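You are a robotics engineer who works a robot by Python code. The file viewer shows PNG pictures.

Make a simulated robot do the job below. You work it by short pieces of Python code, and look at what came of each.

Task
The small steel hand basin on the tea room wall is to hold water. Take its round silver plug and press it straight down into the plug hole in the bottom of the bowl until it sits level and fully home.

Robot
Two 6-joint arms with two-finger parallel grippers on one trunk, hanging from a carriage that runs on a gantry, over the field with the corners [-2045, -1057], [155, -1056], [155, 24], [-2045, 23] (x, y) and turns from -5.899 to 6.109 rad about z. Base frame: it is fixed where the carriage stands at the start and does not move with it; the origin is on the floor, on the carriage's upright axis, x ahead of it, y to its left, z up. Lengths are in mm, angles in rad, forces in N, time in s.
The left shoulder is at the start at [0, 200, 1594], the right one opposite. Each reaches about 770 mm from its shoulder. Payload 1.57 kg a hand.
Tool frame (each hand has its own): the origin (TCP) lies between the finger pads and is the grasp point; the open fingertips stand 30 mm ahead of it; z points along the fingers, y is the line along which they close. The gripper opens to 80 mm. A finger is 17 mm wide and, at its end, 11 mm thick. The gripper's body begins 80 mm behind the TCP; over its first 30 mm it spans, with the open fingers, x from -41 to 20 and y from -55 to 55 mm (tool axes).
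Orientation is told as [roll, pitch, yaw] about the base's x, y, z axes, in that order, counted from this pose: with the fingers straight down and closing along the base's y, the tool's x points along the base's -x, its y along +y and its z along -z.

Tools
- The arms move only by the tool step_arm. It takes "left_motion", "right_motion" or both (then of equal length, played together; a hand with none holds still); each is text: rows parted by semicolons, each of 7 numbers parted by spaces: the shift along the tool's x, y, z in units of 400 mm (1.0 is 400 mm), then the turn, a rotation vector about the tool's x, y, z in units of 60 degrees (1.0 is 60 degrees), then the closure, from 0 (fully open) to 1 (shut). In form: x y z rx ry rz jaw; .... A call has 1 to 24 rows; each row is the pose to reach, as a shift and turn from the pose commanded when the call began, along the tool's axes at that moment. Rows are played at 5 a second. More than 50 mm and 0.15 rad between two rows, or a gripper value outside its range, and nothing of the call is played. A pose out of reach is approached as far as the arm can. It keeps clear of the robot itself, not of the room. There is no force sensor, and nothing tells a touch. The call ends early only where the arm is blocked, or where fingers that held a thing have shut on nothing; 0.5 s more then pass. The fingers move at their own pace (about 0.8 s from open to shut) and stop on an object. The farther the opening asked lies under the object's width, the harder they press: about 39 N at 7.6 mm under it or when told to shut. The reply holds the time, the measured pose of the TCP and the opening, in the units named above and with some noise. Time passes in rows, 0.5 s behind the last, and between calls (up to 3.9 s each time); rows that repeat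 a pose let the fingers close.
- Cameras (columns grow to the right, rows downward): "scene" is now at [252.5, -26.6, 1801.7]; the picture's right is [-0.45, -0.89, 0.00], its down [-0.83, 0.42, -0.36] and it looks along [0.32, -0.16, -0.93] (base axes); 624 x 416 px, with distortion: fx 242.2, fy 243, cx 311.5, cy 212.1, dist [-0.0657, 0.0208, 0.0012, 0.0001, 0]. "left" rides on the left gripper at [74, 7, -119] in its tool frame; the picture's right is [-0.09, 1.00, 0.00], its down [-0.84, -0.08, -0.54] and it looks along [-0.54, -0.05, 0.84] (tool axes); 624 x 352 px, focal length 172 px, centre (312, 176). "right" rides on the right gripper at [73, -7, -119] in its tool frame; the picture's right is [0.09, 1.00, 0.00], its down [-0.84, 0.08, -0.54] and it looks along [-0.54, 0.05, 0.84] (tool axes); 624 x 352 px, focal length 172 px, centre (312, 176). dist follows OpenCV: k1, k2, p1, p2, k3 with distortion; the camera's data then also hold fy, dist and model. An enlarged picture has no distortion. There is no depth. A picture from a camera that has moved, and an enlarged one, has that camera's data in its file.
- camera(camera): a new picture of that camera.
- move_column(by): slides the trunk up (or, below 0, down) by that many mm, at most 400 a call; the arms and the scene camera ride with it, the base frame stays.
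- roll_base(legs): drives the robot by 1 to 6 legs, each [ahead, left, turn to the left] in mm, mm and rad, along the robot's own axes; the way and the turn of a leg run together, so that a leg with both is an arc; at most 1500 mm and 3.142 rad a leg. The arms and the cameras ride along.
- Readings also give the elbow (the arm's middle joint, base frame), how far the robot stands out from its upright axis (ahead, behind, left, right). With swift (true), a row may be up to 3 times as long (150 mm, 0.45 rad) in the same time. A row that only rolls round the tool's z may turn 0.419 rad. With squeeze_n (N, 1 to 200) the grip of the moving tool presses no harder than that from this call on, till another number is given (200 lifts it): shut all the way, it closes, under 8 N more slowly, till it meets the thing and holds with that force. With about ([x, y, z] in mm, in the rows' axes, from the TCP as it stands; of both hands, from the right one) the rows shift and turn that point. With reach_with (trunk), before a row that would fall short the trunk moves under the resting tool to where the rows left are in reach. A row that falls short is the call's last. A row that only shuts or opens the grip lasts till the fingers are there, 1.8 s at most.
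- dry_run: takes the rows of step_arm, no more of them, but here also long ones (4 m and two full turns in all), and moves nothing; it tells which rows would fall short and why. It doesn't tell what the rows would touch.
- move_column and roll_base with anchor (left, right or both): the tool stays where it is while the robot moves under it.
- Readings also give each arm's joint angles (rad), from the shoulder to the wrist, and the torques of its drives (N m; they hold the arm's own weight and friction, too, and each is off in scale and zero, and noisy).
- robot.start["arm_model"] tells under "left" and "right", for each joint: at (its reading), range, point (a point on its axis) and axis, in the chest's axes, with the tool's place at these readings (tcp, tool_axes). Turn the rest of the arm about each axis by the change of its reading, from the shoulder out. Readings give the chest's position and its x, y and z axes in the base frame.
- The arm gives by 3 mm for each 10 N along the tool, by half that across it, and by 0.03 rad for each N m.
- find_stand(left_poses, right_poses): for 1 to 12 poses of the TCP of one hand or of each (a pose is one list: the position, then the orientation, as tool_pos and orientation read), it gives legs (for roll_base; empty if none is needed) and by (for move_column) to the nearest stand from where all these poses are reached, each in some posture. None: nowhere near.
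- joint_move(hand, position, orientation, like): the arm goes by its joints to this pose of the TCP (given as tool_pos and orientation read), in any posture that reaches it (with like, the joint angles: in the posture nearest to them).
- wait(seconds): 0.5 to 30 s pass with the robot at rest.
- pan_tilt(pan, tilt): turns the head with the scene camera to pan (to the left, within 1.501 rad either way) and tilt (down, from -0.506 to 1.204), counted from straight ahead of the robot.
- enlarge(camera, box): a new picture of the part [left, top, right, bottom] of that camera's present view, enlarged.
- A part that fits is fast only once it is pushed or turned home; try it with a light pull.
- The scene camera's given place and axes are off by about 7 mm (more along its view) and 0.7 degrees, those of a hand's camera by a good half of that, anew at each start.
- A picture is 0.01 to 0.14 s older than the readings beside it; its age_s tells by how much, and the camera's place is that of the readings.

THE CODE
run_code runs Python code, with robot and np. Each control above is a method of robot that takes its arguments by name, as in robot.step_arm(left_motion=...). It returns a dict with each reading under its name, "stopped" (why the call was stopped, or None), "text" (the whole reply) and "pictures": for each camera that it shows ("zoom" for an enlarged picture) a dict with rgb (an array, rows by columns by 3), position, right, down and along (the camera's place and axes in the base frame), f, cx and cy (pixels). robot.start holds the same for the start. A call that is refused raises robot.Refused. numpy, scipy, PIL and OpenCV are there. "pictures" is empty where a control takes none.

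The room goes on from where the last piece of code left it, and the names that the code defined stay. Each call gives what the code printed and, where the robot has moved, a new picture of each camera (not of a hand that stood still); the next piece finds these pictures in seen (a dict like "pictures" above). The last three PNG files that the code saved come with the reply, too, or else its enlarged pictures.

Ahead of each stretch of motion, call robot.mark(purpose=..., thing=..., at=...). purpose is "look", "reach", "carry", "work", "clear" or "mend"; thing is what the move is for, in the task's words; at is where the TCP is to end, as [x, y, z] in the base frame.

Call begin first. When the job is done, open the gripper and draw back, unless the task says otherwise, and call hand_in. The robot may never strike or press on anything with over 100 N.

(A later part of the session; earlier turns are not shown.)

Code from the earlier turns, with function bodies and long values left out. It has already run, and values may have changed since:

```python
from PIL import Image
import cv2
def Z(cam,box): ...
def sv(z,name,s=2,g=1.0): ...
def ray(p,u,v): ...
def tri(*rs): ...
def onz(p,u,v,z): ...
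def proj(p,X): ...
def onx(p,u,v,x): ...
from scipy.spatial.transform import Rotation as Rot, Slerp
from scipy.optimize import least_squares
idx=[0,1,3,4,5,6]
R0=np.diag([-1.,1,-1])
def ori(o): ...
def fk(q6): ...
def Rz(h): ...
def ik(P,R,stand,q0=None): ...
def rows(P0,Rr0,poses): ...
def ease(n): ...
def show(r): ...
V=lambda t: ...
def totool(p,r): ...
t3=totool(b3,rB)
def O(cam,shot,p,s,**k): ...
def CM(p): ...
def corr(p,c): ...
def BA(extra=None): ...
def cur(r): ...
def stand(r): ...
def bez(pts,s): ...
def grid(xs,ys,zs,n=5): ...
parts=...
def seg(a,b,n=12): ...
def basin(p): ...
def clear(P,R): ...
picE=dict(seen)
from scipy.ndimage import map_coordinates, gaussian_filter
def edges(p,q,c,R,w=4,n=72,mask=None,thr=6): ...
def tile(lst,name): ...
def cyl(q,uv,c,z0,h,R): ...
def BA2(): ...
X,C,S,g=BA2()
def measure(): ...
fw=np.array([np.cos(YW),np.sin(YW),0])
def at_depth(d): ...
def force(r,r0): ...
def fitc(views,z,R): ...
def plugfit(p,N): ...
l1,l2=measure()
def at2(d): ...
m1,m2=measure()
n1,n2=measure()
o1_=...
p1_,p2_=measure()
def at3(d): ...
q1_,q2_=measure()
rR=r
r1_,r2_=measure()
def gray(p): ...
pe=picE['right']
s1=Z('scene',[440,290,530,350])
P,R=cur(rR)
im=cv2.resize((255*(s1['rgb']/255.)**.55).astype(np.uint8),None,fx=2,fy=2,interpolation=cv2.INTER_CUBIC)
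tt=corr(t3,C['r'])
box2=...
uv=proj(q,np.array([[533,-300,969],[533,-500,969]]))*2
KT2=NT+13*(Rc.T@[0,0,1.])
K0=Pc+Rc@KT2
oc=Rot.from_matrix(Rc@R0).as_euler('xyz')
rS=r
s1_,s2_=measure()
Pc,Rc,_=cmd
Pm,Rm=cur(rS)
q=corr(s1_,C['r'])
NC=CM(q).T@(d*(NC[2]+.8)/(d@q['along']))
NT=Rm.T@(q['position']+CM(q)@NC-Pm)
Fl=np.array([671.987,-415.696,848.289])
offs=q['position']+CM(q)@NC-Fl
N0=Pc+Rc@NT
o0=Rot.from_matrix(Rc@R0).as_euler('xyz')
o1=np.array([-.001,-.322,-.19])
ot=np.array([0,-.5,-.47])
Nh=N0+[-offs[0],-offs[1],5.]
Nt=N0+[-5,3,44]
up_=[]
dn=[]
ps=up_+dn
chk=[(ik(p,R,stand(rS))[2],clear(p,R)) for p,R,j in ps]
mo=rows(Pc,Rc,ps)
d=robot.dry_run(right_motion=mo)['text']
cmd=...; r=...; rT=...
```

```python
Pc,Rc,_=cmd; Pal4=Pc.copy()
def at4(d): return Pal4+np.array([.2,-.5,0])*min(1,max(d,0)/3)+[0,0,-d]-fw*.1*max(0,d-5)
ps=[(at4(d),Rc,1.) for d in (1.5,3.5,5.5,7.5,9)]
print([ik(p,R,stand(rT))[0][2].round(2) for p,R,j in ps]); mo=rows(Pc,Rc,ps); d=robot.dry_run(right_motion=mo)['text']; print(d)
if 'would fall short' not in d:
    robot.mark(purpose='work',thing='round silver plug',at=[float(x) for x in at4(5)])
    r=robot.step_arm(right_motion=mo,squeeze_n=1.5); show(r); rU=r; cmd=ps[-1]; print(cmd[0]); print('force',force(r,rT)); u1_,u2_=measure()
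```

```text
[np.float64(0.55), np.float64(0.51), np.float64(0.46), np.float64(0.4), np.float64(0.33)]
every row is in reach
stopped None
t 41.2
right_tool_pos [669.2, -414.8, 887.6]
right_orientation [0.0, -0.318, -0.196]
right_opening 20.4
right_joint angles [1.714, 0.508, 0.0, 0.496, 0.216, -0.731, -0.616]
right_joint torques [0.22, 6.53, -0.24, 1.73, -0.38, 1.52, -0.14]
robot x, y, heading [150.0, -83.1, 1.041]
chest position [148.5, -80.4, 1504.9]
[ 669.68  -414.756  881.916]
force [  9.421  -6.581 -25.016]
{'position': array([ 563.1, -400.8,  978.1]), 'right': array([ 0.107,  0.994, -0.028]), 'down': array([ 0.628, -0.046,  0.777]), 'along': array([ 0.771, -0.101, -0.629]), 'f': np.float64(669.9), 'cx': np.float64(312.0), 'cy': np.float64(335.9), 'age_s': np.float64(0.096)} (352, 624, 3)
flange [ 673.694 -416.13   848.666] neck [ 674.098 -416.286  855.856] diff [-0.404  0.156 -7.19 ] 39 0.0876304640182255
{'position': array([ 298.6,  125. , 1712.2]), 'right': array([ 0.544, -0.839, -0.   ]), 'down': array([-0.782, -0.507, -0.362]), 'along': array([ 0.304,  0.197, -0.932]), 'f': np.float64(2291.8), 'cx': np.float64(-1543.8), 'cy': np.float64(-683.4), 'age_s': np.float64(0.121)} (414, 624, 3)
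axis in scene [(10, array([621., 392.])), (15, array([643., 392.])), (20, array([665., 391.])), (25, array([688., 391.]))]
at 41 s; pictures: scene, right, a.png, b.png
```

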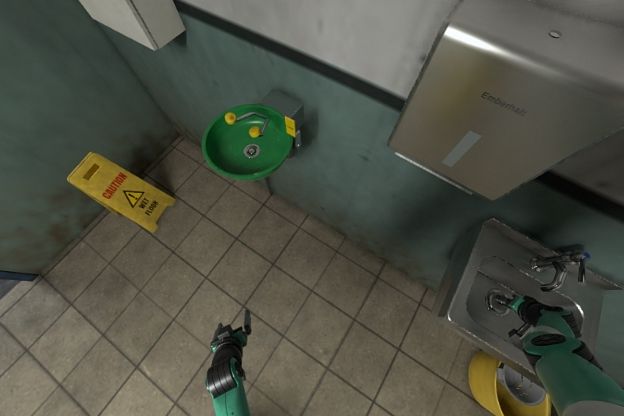

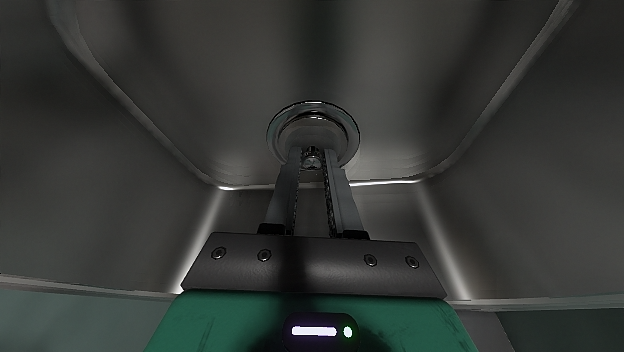

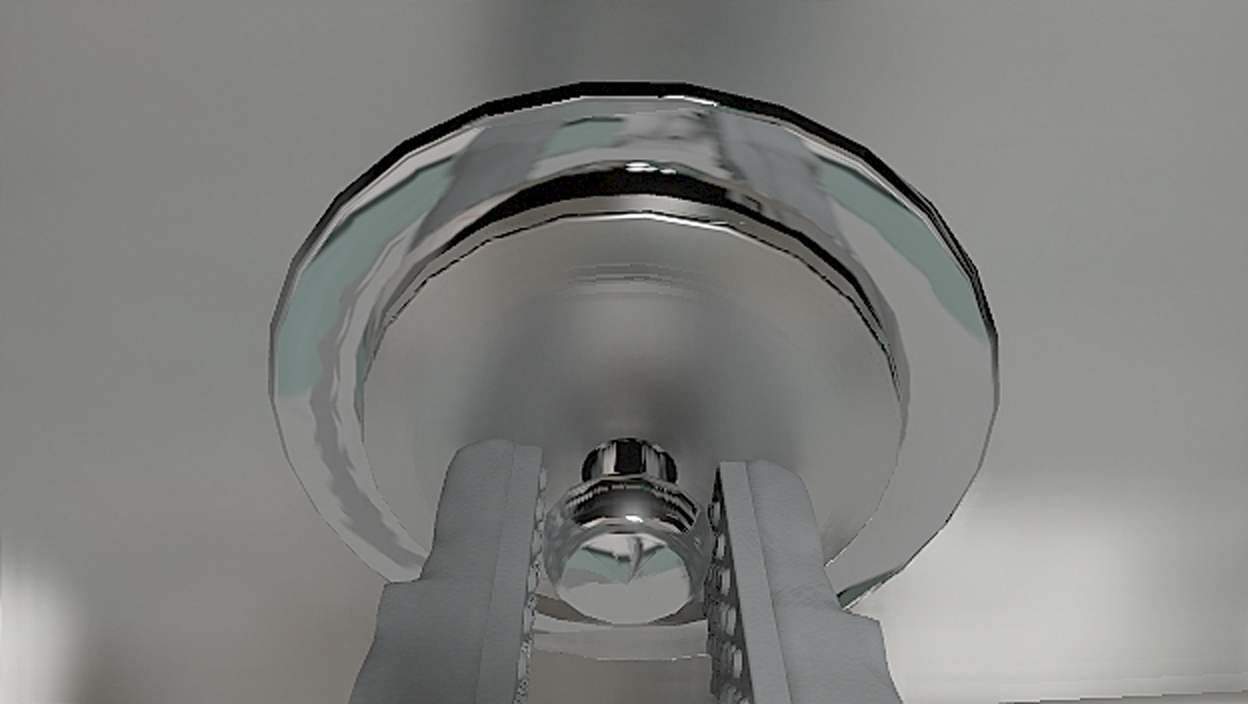

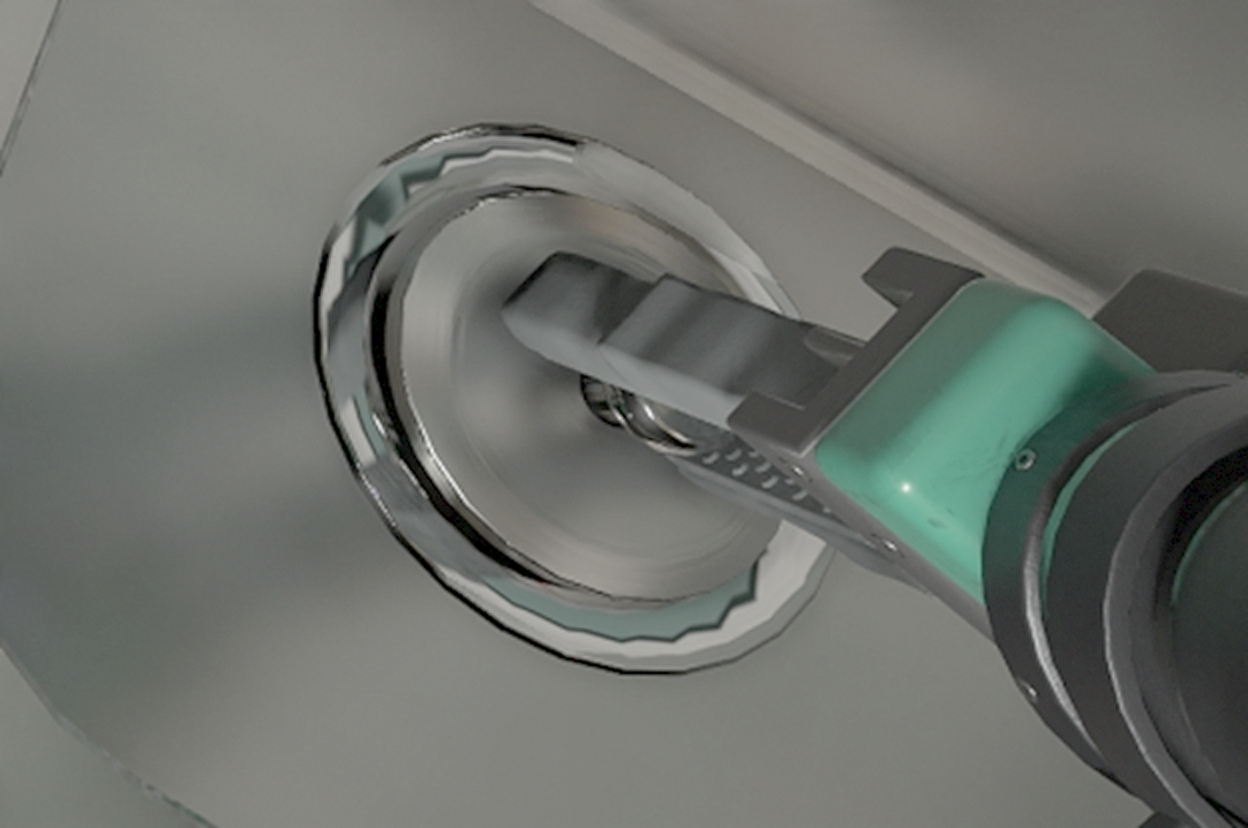

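```python
Pc,Rc,_=cmd; oc=Rot.from_matrix(Rc@R0).as_euler('xyz')
parts.pop('plug',None); parts['fing']=grid((-9,9),(-36,36),(-80,30))
Pn=at4(5.6); ps=[(at4(7),Rc,1.),(Pn,Rc,.7),(Pn,Rc,.5)]
Pe=np.array([585,-345,1045.])
for s in ease(13):
    ps.append((bez([Pn,Pn+[-2,0,50],[668,-395,1005],[640,-368,1045],Pe],s),ori(bez([oc,[0,-.46,-.24],[0,-.80,-.48],[0,-.92,-.55],[0,-.93,-.56]],s)),.5))
q0=np.array(rU['right_joint angles'])[idx]
for p,R,j in ps:
    q0,e,m=ik(p,R,stand(rU),q0); print(p.round(0),m,e,clear(p,R))
mo=rows(Pc,Rc,ps); print(robot.dry_run(right_motion=mo)['text'])
```

```text
[ 670. -415.  884.] 0.155 0.0 ((26, 'box'), (10, 'cam'))
[ 670. -415.  885.] 0.155 0.0 ((25, 'box'), (11, 'cam'))
[ 670. -415.  885.] 0.155 0.0 ((25, 'box'), (11, 'cam'))
[ 670. -415.  892.] 0.151 0.0 ((25, 'box'), (13, 'cam'))
[ 669. -414.  903.] 0.114 0.0 ((25, 'box'), (16, 'cam'))
[ 669. -412.  919.] 0.062 0.0 ((25, 'box'), (21, 'cam'))
[ 667. -408.  939.] 0.04 0.0 ((31, 'box'), (29, 'cam'))
[ 664. -403.  961.] 0.052 0.0 ((43, 'box'), (38, 'cam'))
[ 659. -396.  982.] 0.091 0.0 ((48, 'fing'), (48, 'cam'))
[ 652. -387. 1002.] 0.144 0.0 ((41, 'fing'), (56, 'cam'))
[ 642. -378. 1019.] 0.197 0.0 ((41, 'fing'), (63, 'cam'))
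[ 629. -368. 1031.] 0.243 0.0 ((53, 'fing'), (69, 'cam'))
[ 616. -360. 1039.] 0.274 0.0 ((68, 'fing'), (73, 'cam'))
[ 603. -353. 1043.] 0.281 0.0 ((83, 'fing'), (74, 'cam'))
[ 592. -348. 1045.] 0.278 0.0 ((95, 'fing'), (74, 'fing'))
[ 585. -345. 1045.] 0.272 0.0 ((102, 'fing'), (70, 'fing'))
every row is in reach
at 41 s; pictures: scene
```

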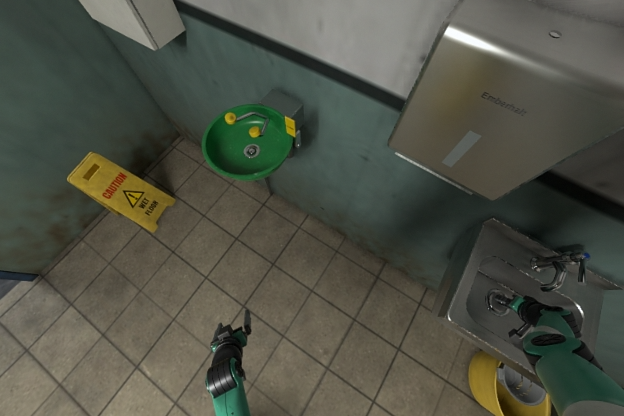

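```python
ps=[(at4(7),Rc,.7),(Pn,Rc,.6),(Pn,Rc,.5)]
Pe=np.array([580,-368,1042.])
for s in ease(13):
    ps.append((bez([Pn,Pn+[-2,0,50],[668,-400,1005],[638,-385,1043],Pe],s),ori(bez([oc,[0,-.46,-.24],[0,-.80,-.5],[0,-.90,-.6],[0,-.91,-.63]],s)),.5))
chk=[(ik(p,R,stand(rU))[2],clear(p,R)) for p,R,j in ps]
print(min(c[0] for c in chk),min(c[1][0] for c in chk),min(c[1][1] for c in chk))
mo=rows(Pc,Rc,ps); d=robot.dry_run(right_motion=mo)['text']; print(d)
if 'would fall short' not in d and min(c[1][0][0] for c in chk)>=15:
    robot.mark(purpose='clear',thing='round silver plug',at=[float(x) for x in Pe])
    r=robot.step_arm(right_motion=mo,squeeze_n=200); show(r); rV=r; cmd=ps[-1]
    pr=robot.camera(camera='right')['pictures']['right']; u,v=proj(corr(pr,C['r']),X['apex']+[0,0,5]); u=int(u); v=max(int(v),28)
    v1=Z('right',[u-50,v-28,u+50,v+28]); v2=Z('scene',[470,283,530,323]); sv(v1,'a.png',2,.55); sv(v2,'b.png',2,.55)
```

```text
0.042 (25, 'box') (10, 'cam')
every row is in reach
stopped None
t 45.1
right_tool_pos [578.3, -366.7, 1043.5]
right_orientation [-0.003, -0.911, -0.628]
right_opening 39.7
right_joint angles [1.67, -0.424, 0.0, 1.998, -0.007, -0.663, 0.007]
right_joint torques [0.02, 0.57, -0.57, 4.46, 0.0, 0.6, -0.12]
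robot x, y, heading [150.1, -83.2, 1.041]
chest position [148.6, -80.7, 1504.5]
{'position': array([ 462.1, -291.9, 1058.6]), 'right': array([ 0.541,  0.838, -0.075]), 'down': array([0.115, 0.014, 0.993]), 'along': array([ 0.833, -0.546, -0.089]), 'f': np.float64(1071.8), 'cx': np.float64(212.2), 'cy': np.float64(899.8), 'age_s': np.float64(0.11)} (352, 624, 3)
{'position': array([ 298.7,  124.8, 1711.7]), 'right': array([ 0.544, -0.839,  0.   ]), 'down': array([-0.782, -0.507, -0.362]), 'along': array([ 0.304,  0.197, -0.932]), 'f': np.float64(2291.8), 'cx': np.float64(-1543.8), 'cy': np.float64(-683.4), 'age_s': np.float64(0.102)} (414, 624, 3)
at 45 s; pictures: scene, right, a.png, b.png
```

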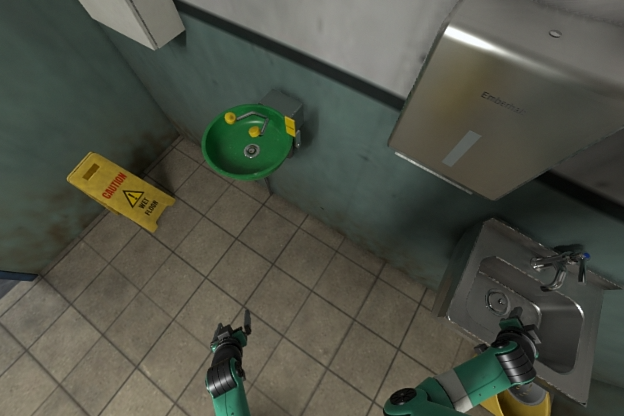

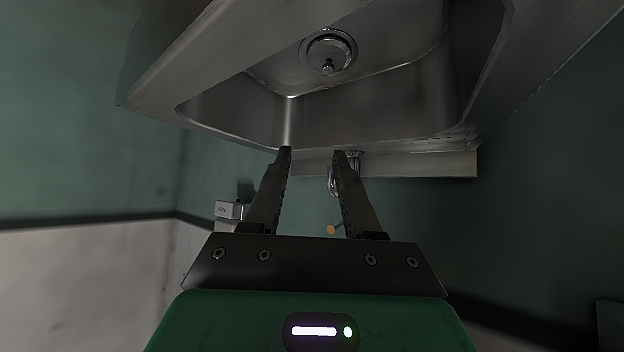

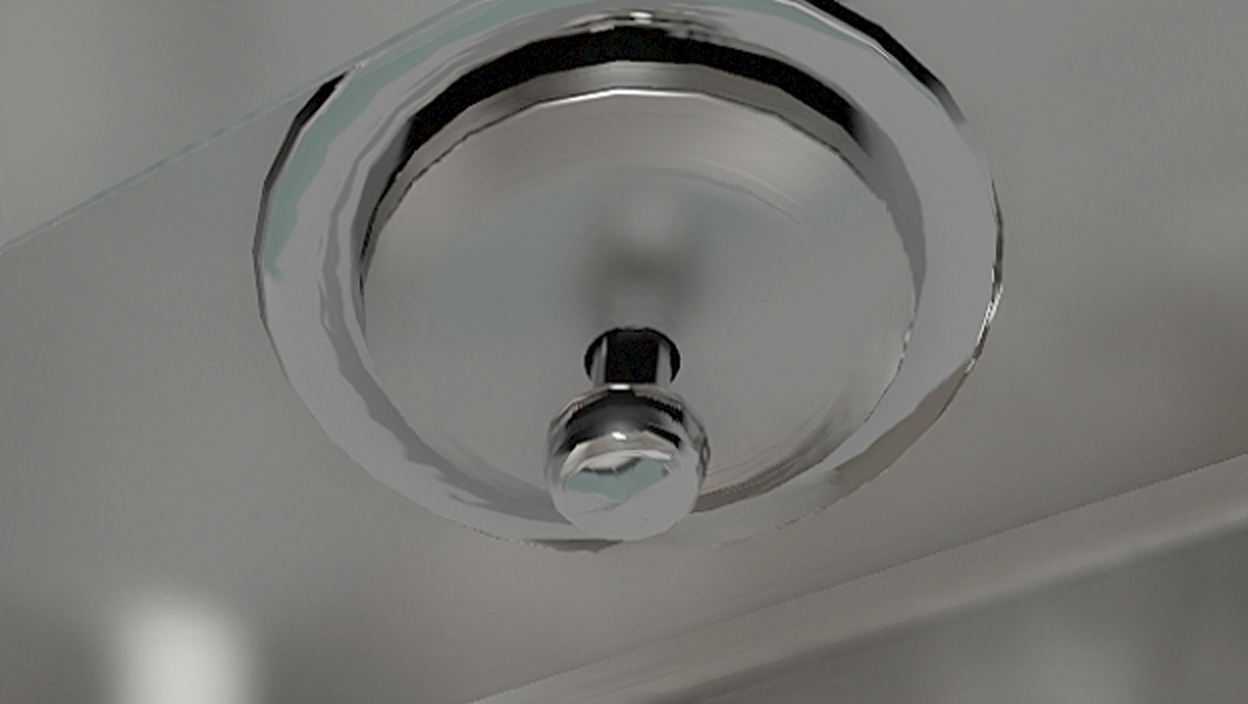

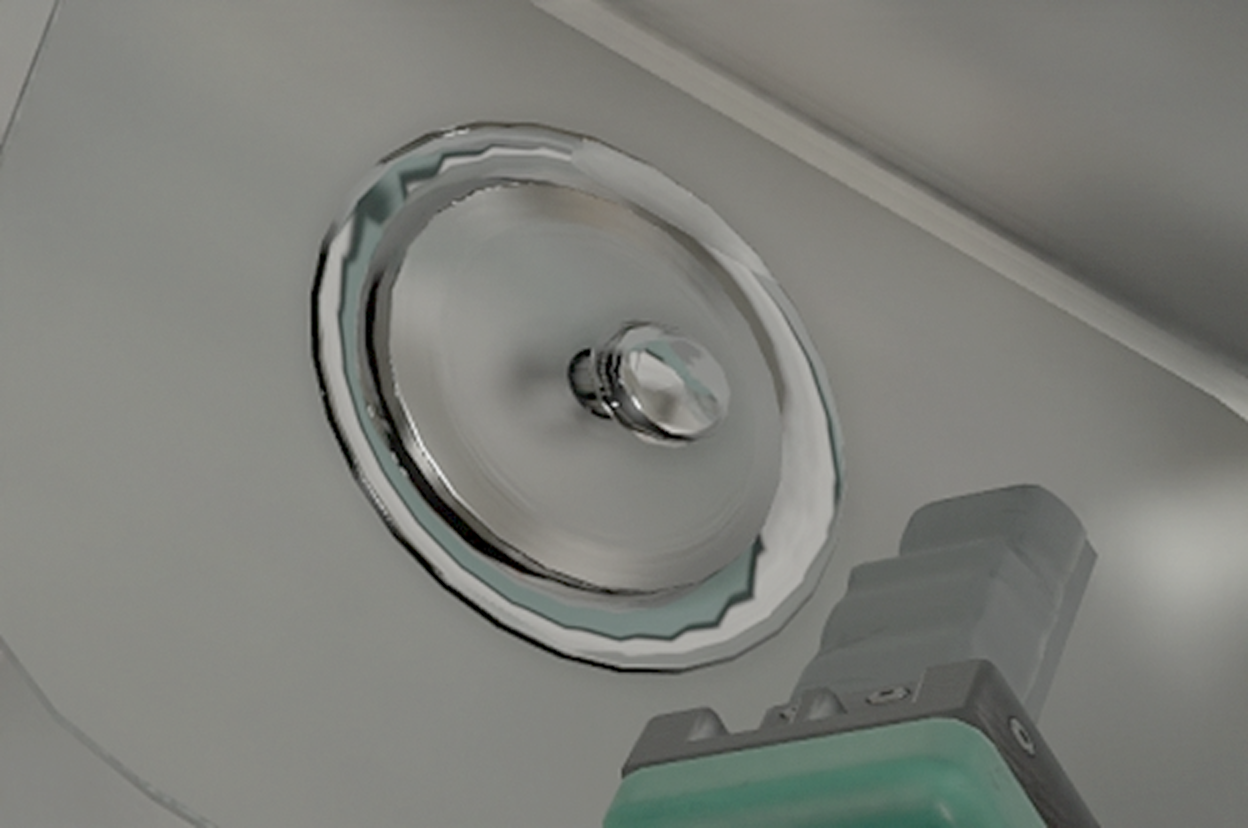

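```python
def final(p1,p2,n1,k1,n2,k2,m1,m2):
    q=corr(p1,C['r']); uv=edges(p1,q,np.r_[X['apex'][:2],g[0]],g[2],w=5,mask=m1)
    F=np.r_[least_squares(lambda x:cyl(q,uv,x,g[0],0,g[2]),X['apex'][:2],loss='cauchy',f_scale=.3).x,g[0]]
    q2=corr(p2,C['s']+S['s5']); uv2=edges(p2,q2,np.r_[X['apex'][:2],g[0]],g[2],mask=m2)
    F2=np.r_[least_squares(lambda x:cyl(q2,uv2,x,g[0],0,g[2]),X['apex'][:2],loss='cauchy',f_scale=.3).x,g[0]]
    for h in (6.5,7,7.5,8): print(h,'hand',onz(q,n1[0]/2,n1[1]/2,g[0]+h)-F,onz(q,k1[0]/2,k1[1]/2,g[0]+h+12.9)-F,'scene',onz(q2,n2[0]/2,n2[1]/2,g[0]+h)-F2,onz(q2,k2[0]/2,k2[1]/2,g[0]+h+12.9)-F2)
    tile([(p1,uv),(p2,uv2)],'a.png')
final(v1,v2,(632,362),(628,462),(603,384),(662,384),lambda u,v:v>100,lambda u,v:u<780 or v<550)
```

```text
6.5 hand [1.991 0.846 6.5  ] [ 2.657  0.856 19.4  ] scene [1.22  0.431 6.5  ] [ 1.308 -0.011 19.4  ]
7 hand [1.462 1.156 7.   ] [ 2.091  1.187 19.9  ] scene [1.004 0.749 7.   ] [ 1.088  0.312 19.9  ]
7.5 hand [0.933 1.466 7.5  ] [ 1.524  1.518 20.4  ] scene [0.787 1.067 7.5  ] [ 0.867  0.635 20.4  ]
8 hand [0.404 1.775 8.   ] [ 0.958  1.849 20.9  ] scene [0.57  1.384 8.   ] [ 0.647  0.958 20.9  ]
at 45 s; pictures: a.png
```

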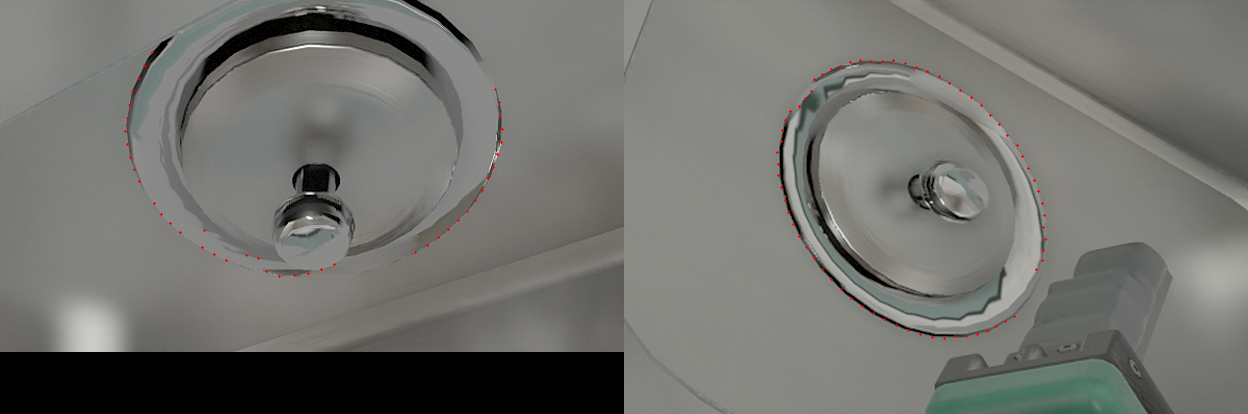

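Request:
hand_in()

```text
Handed in.
```

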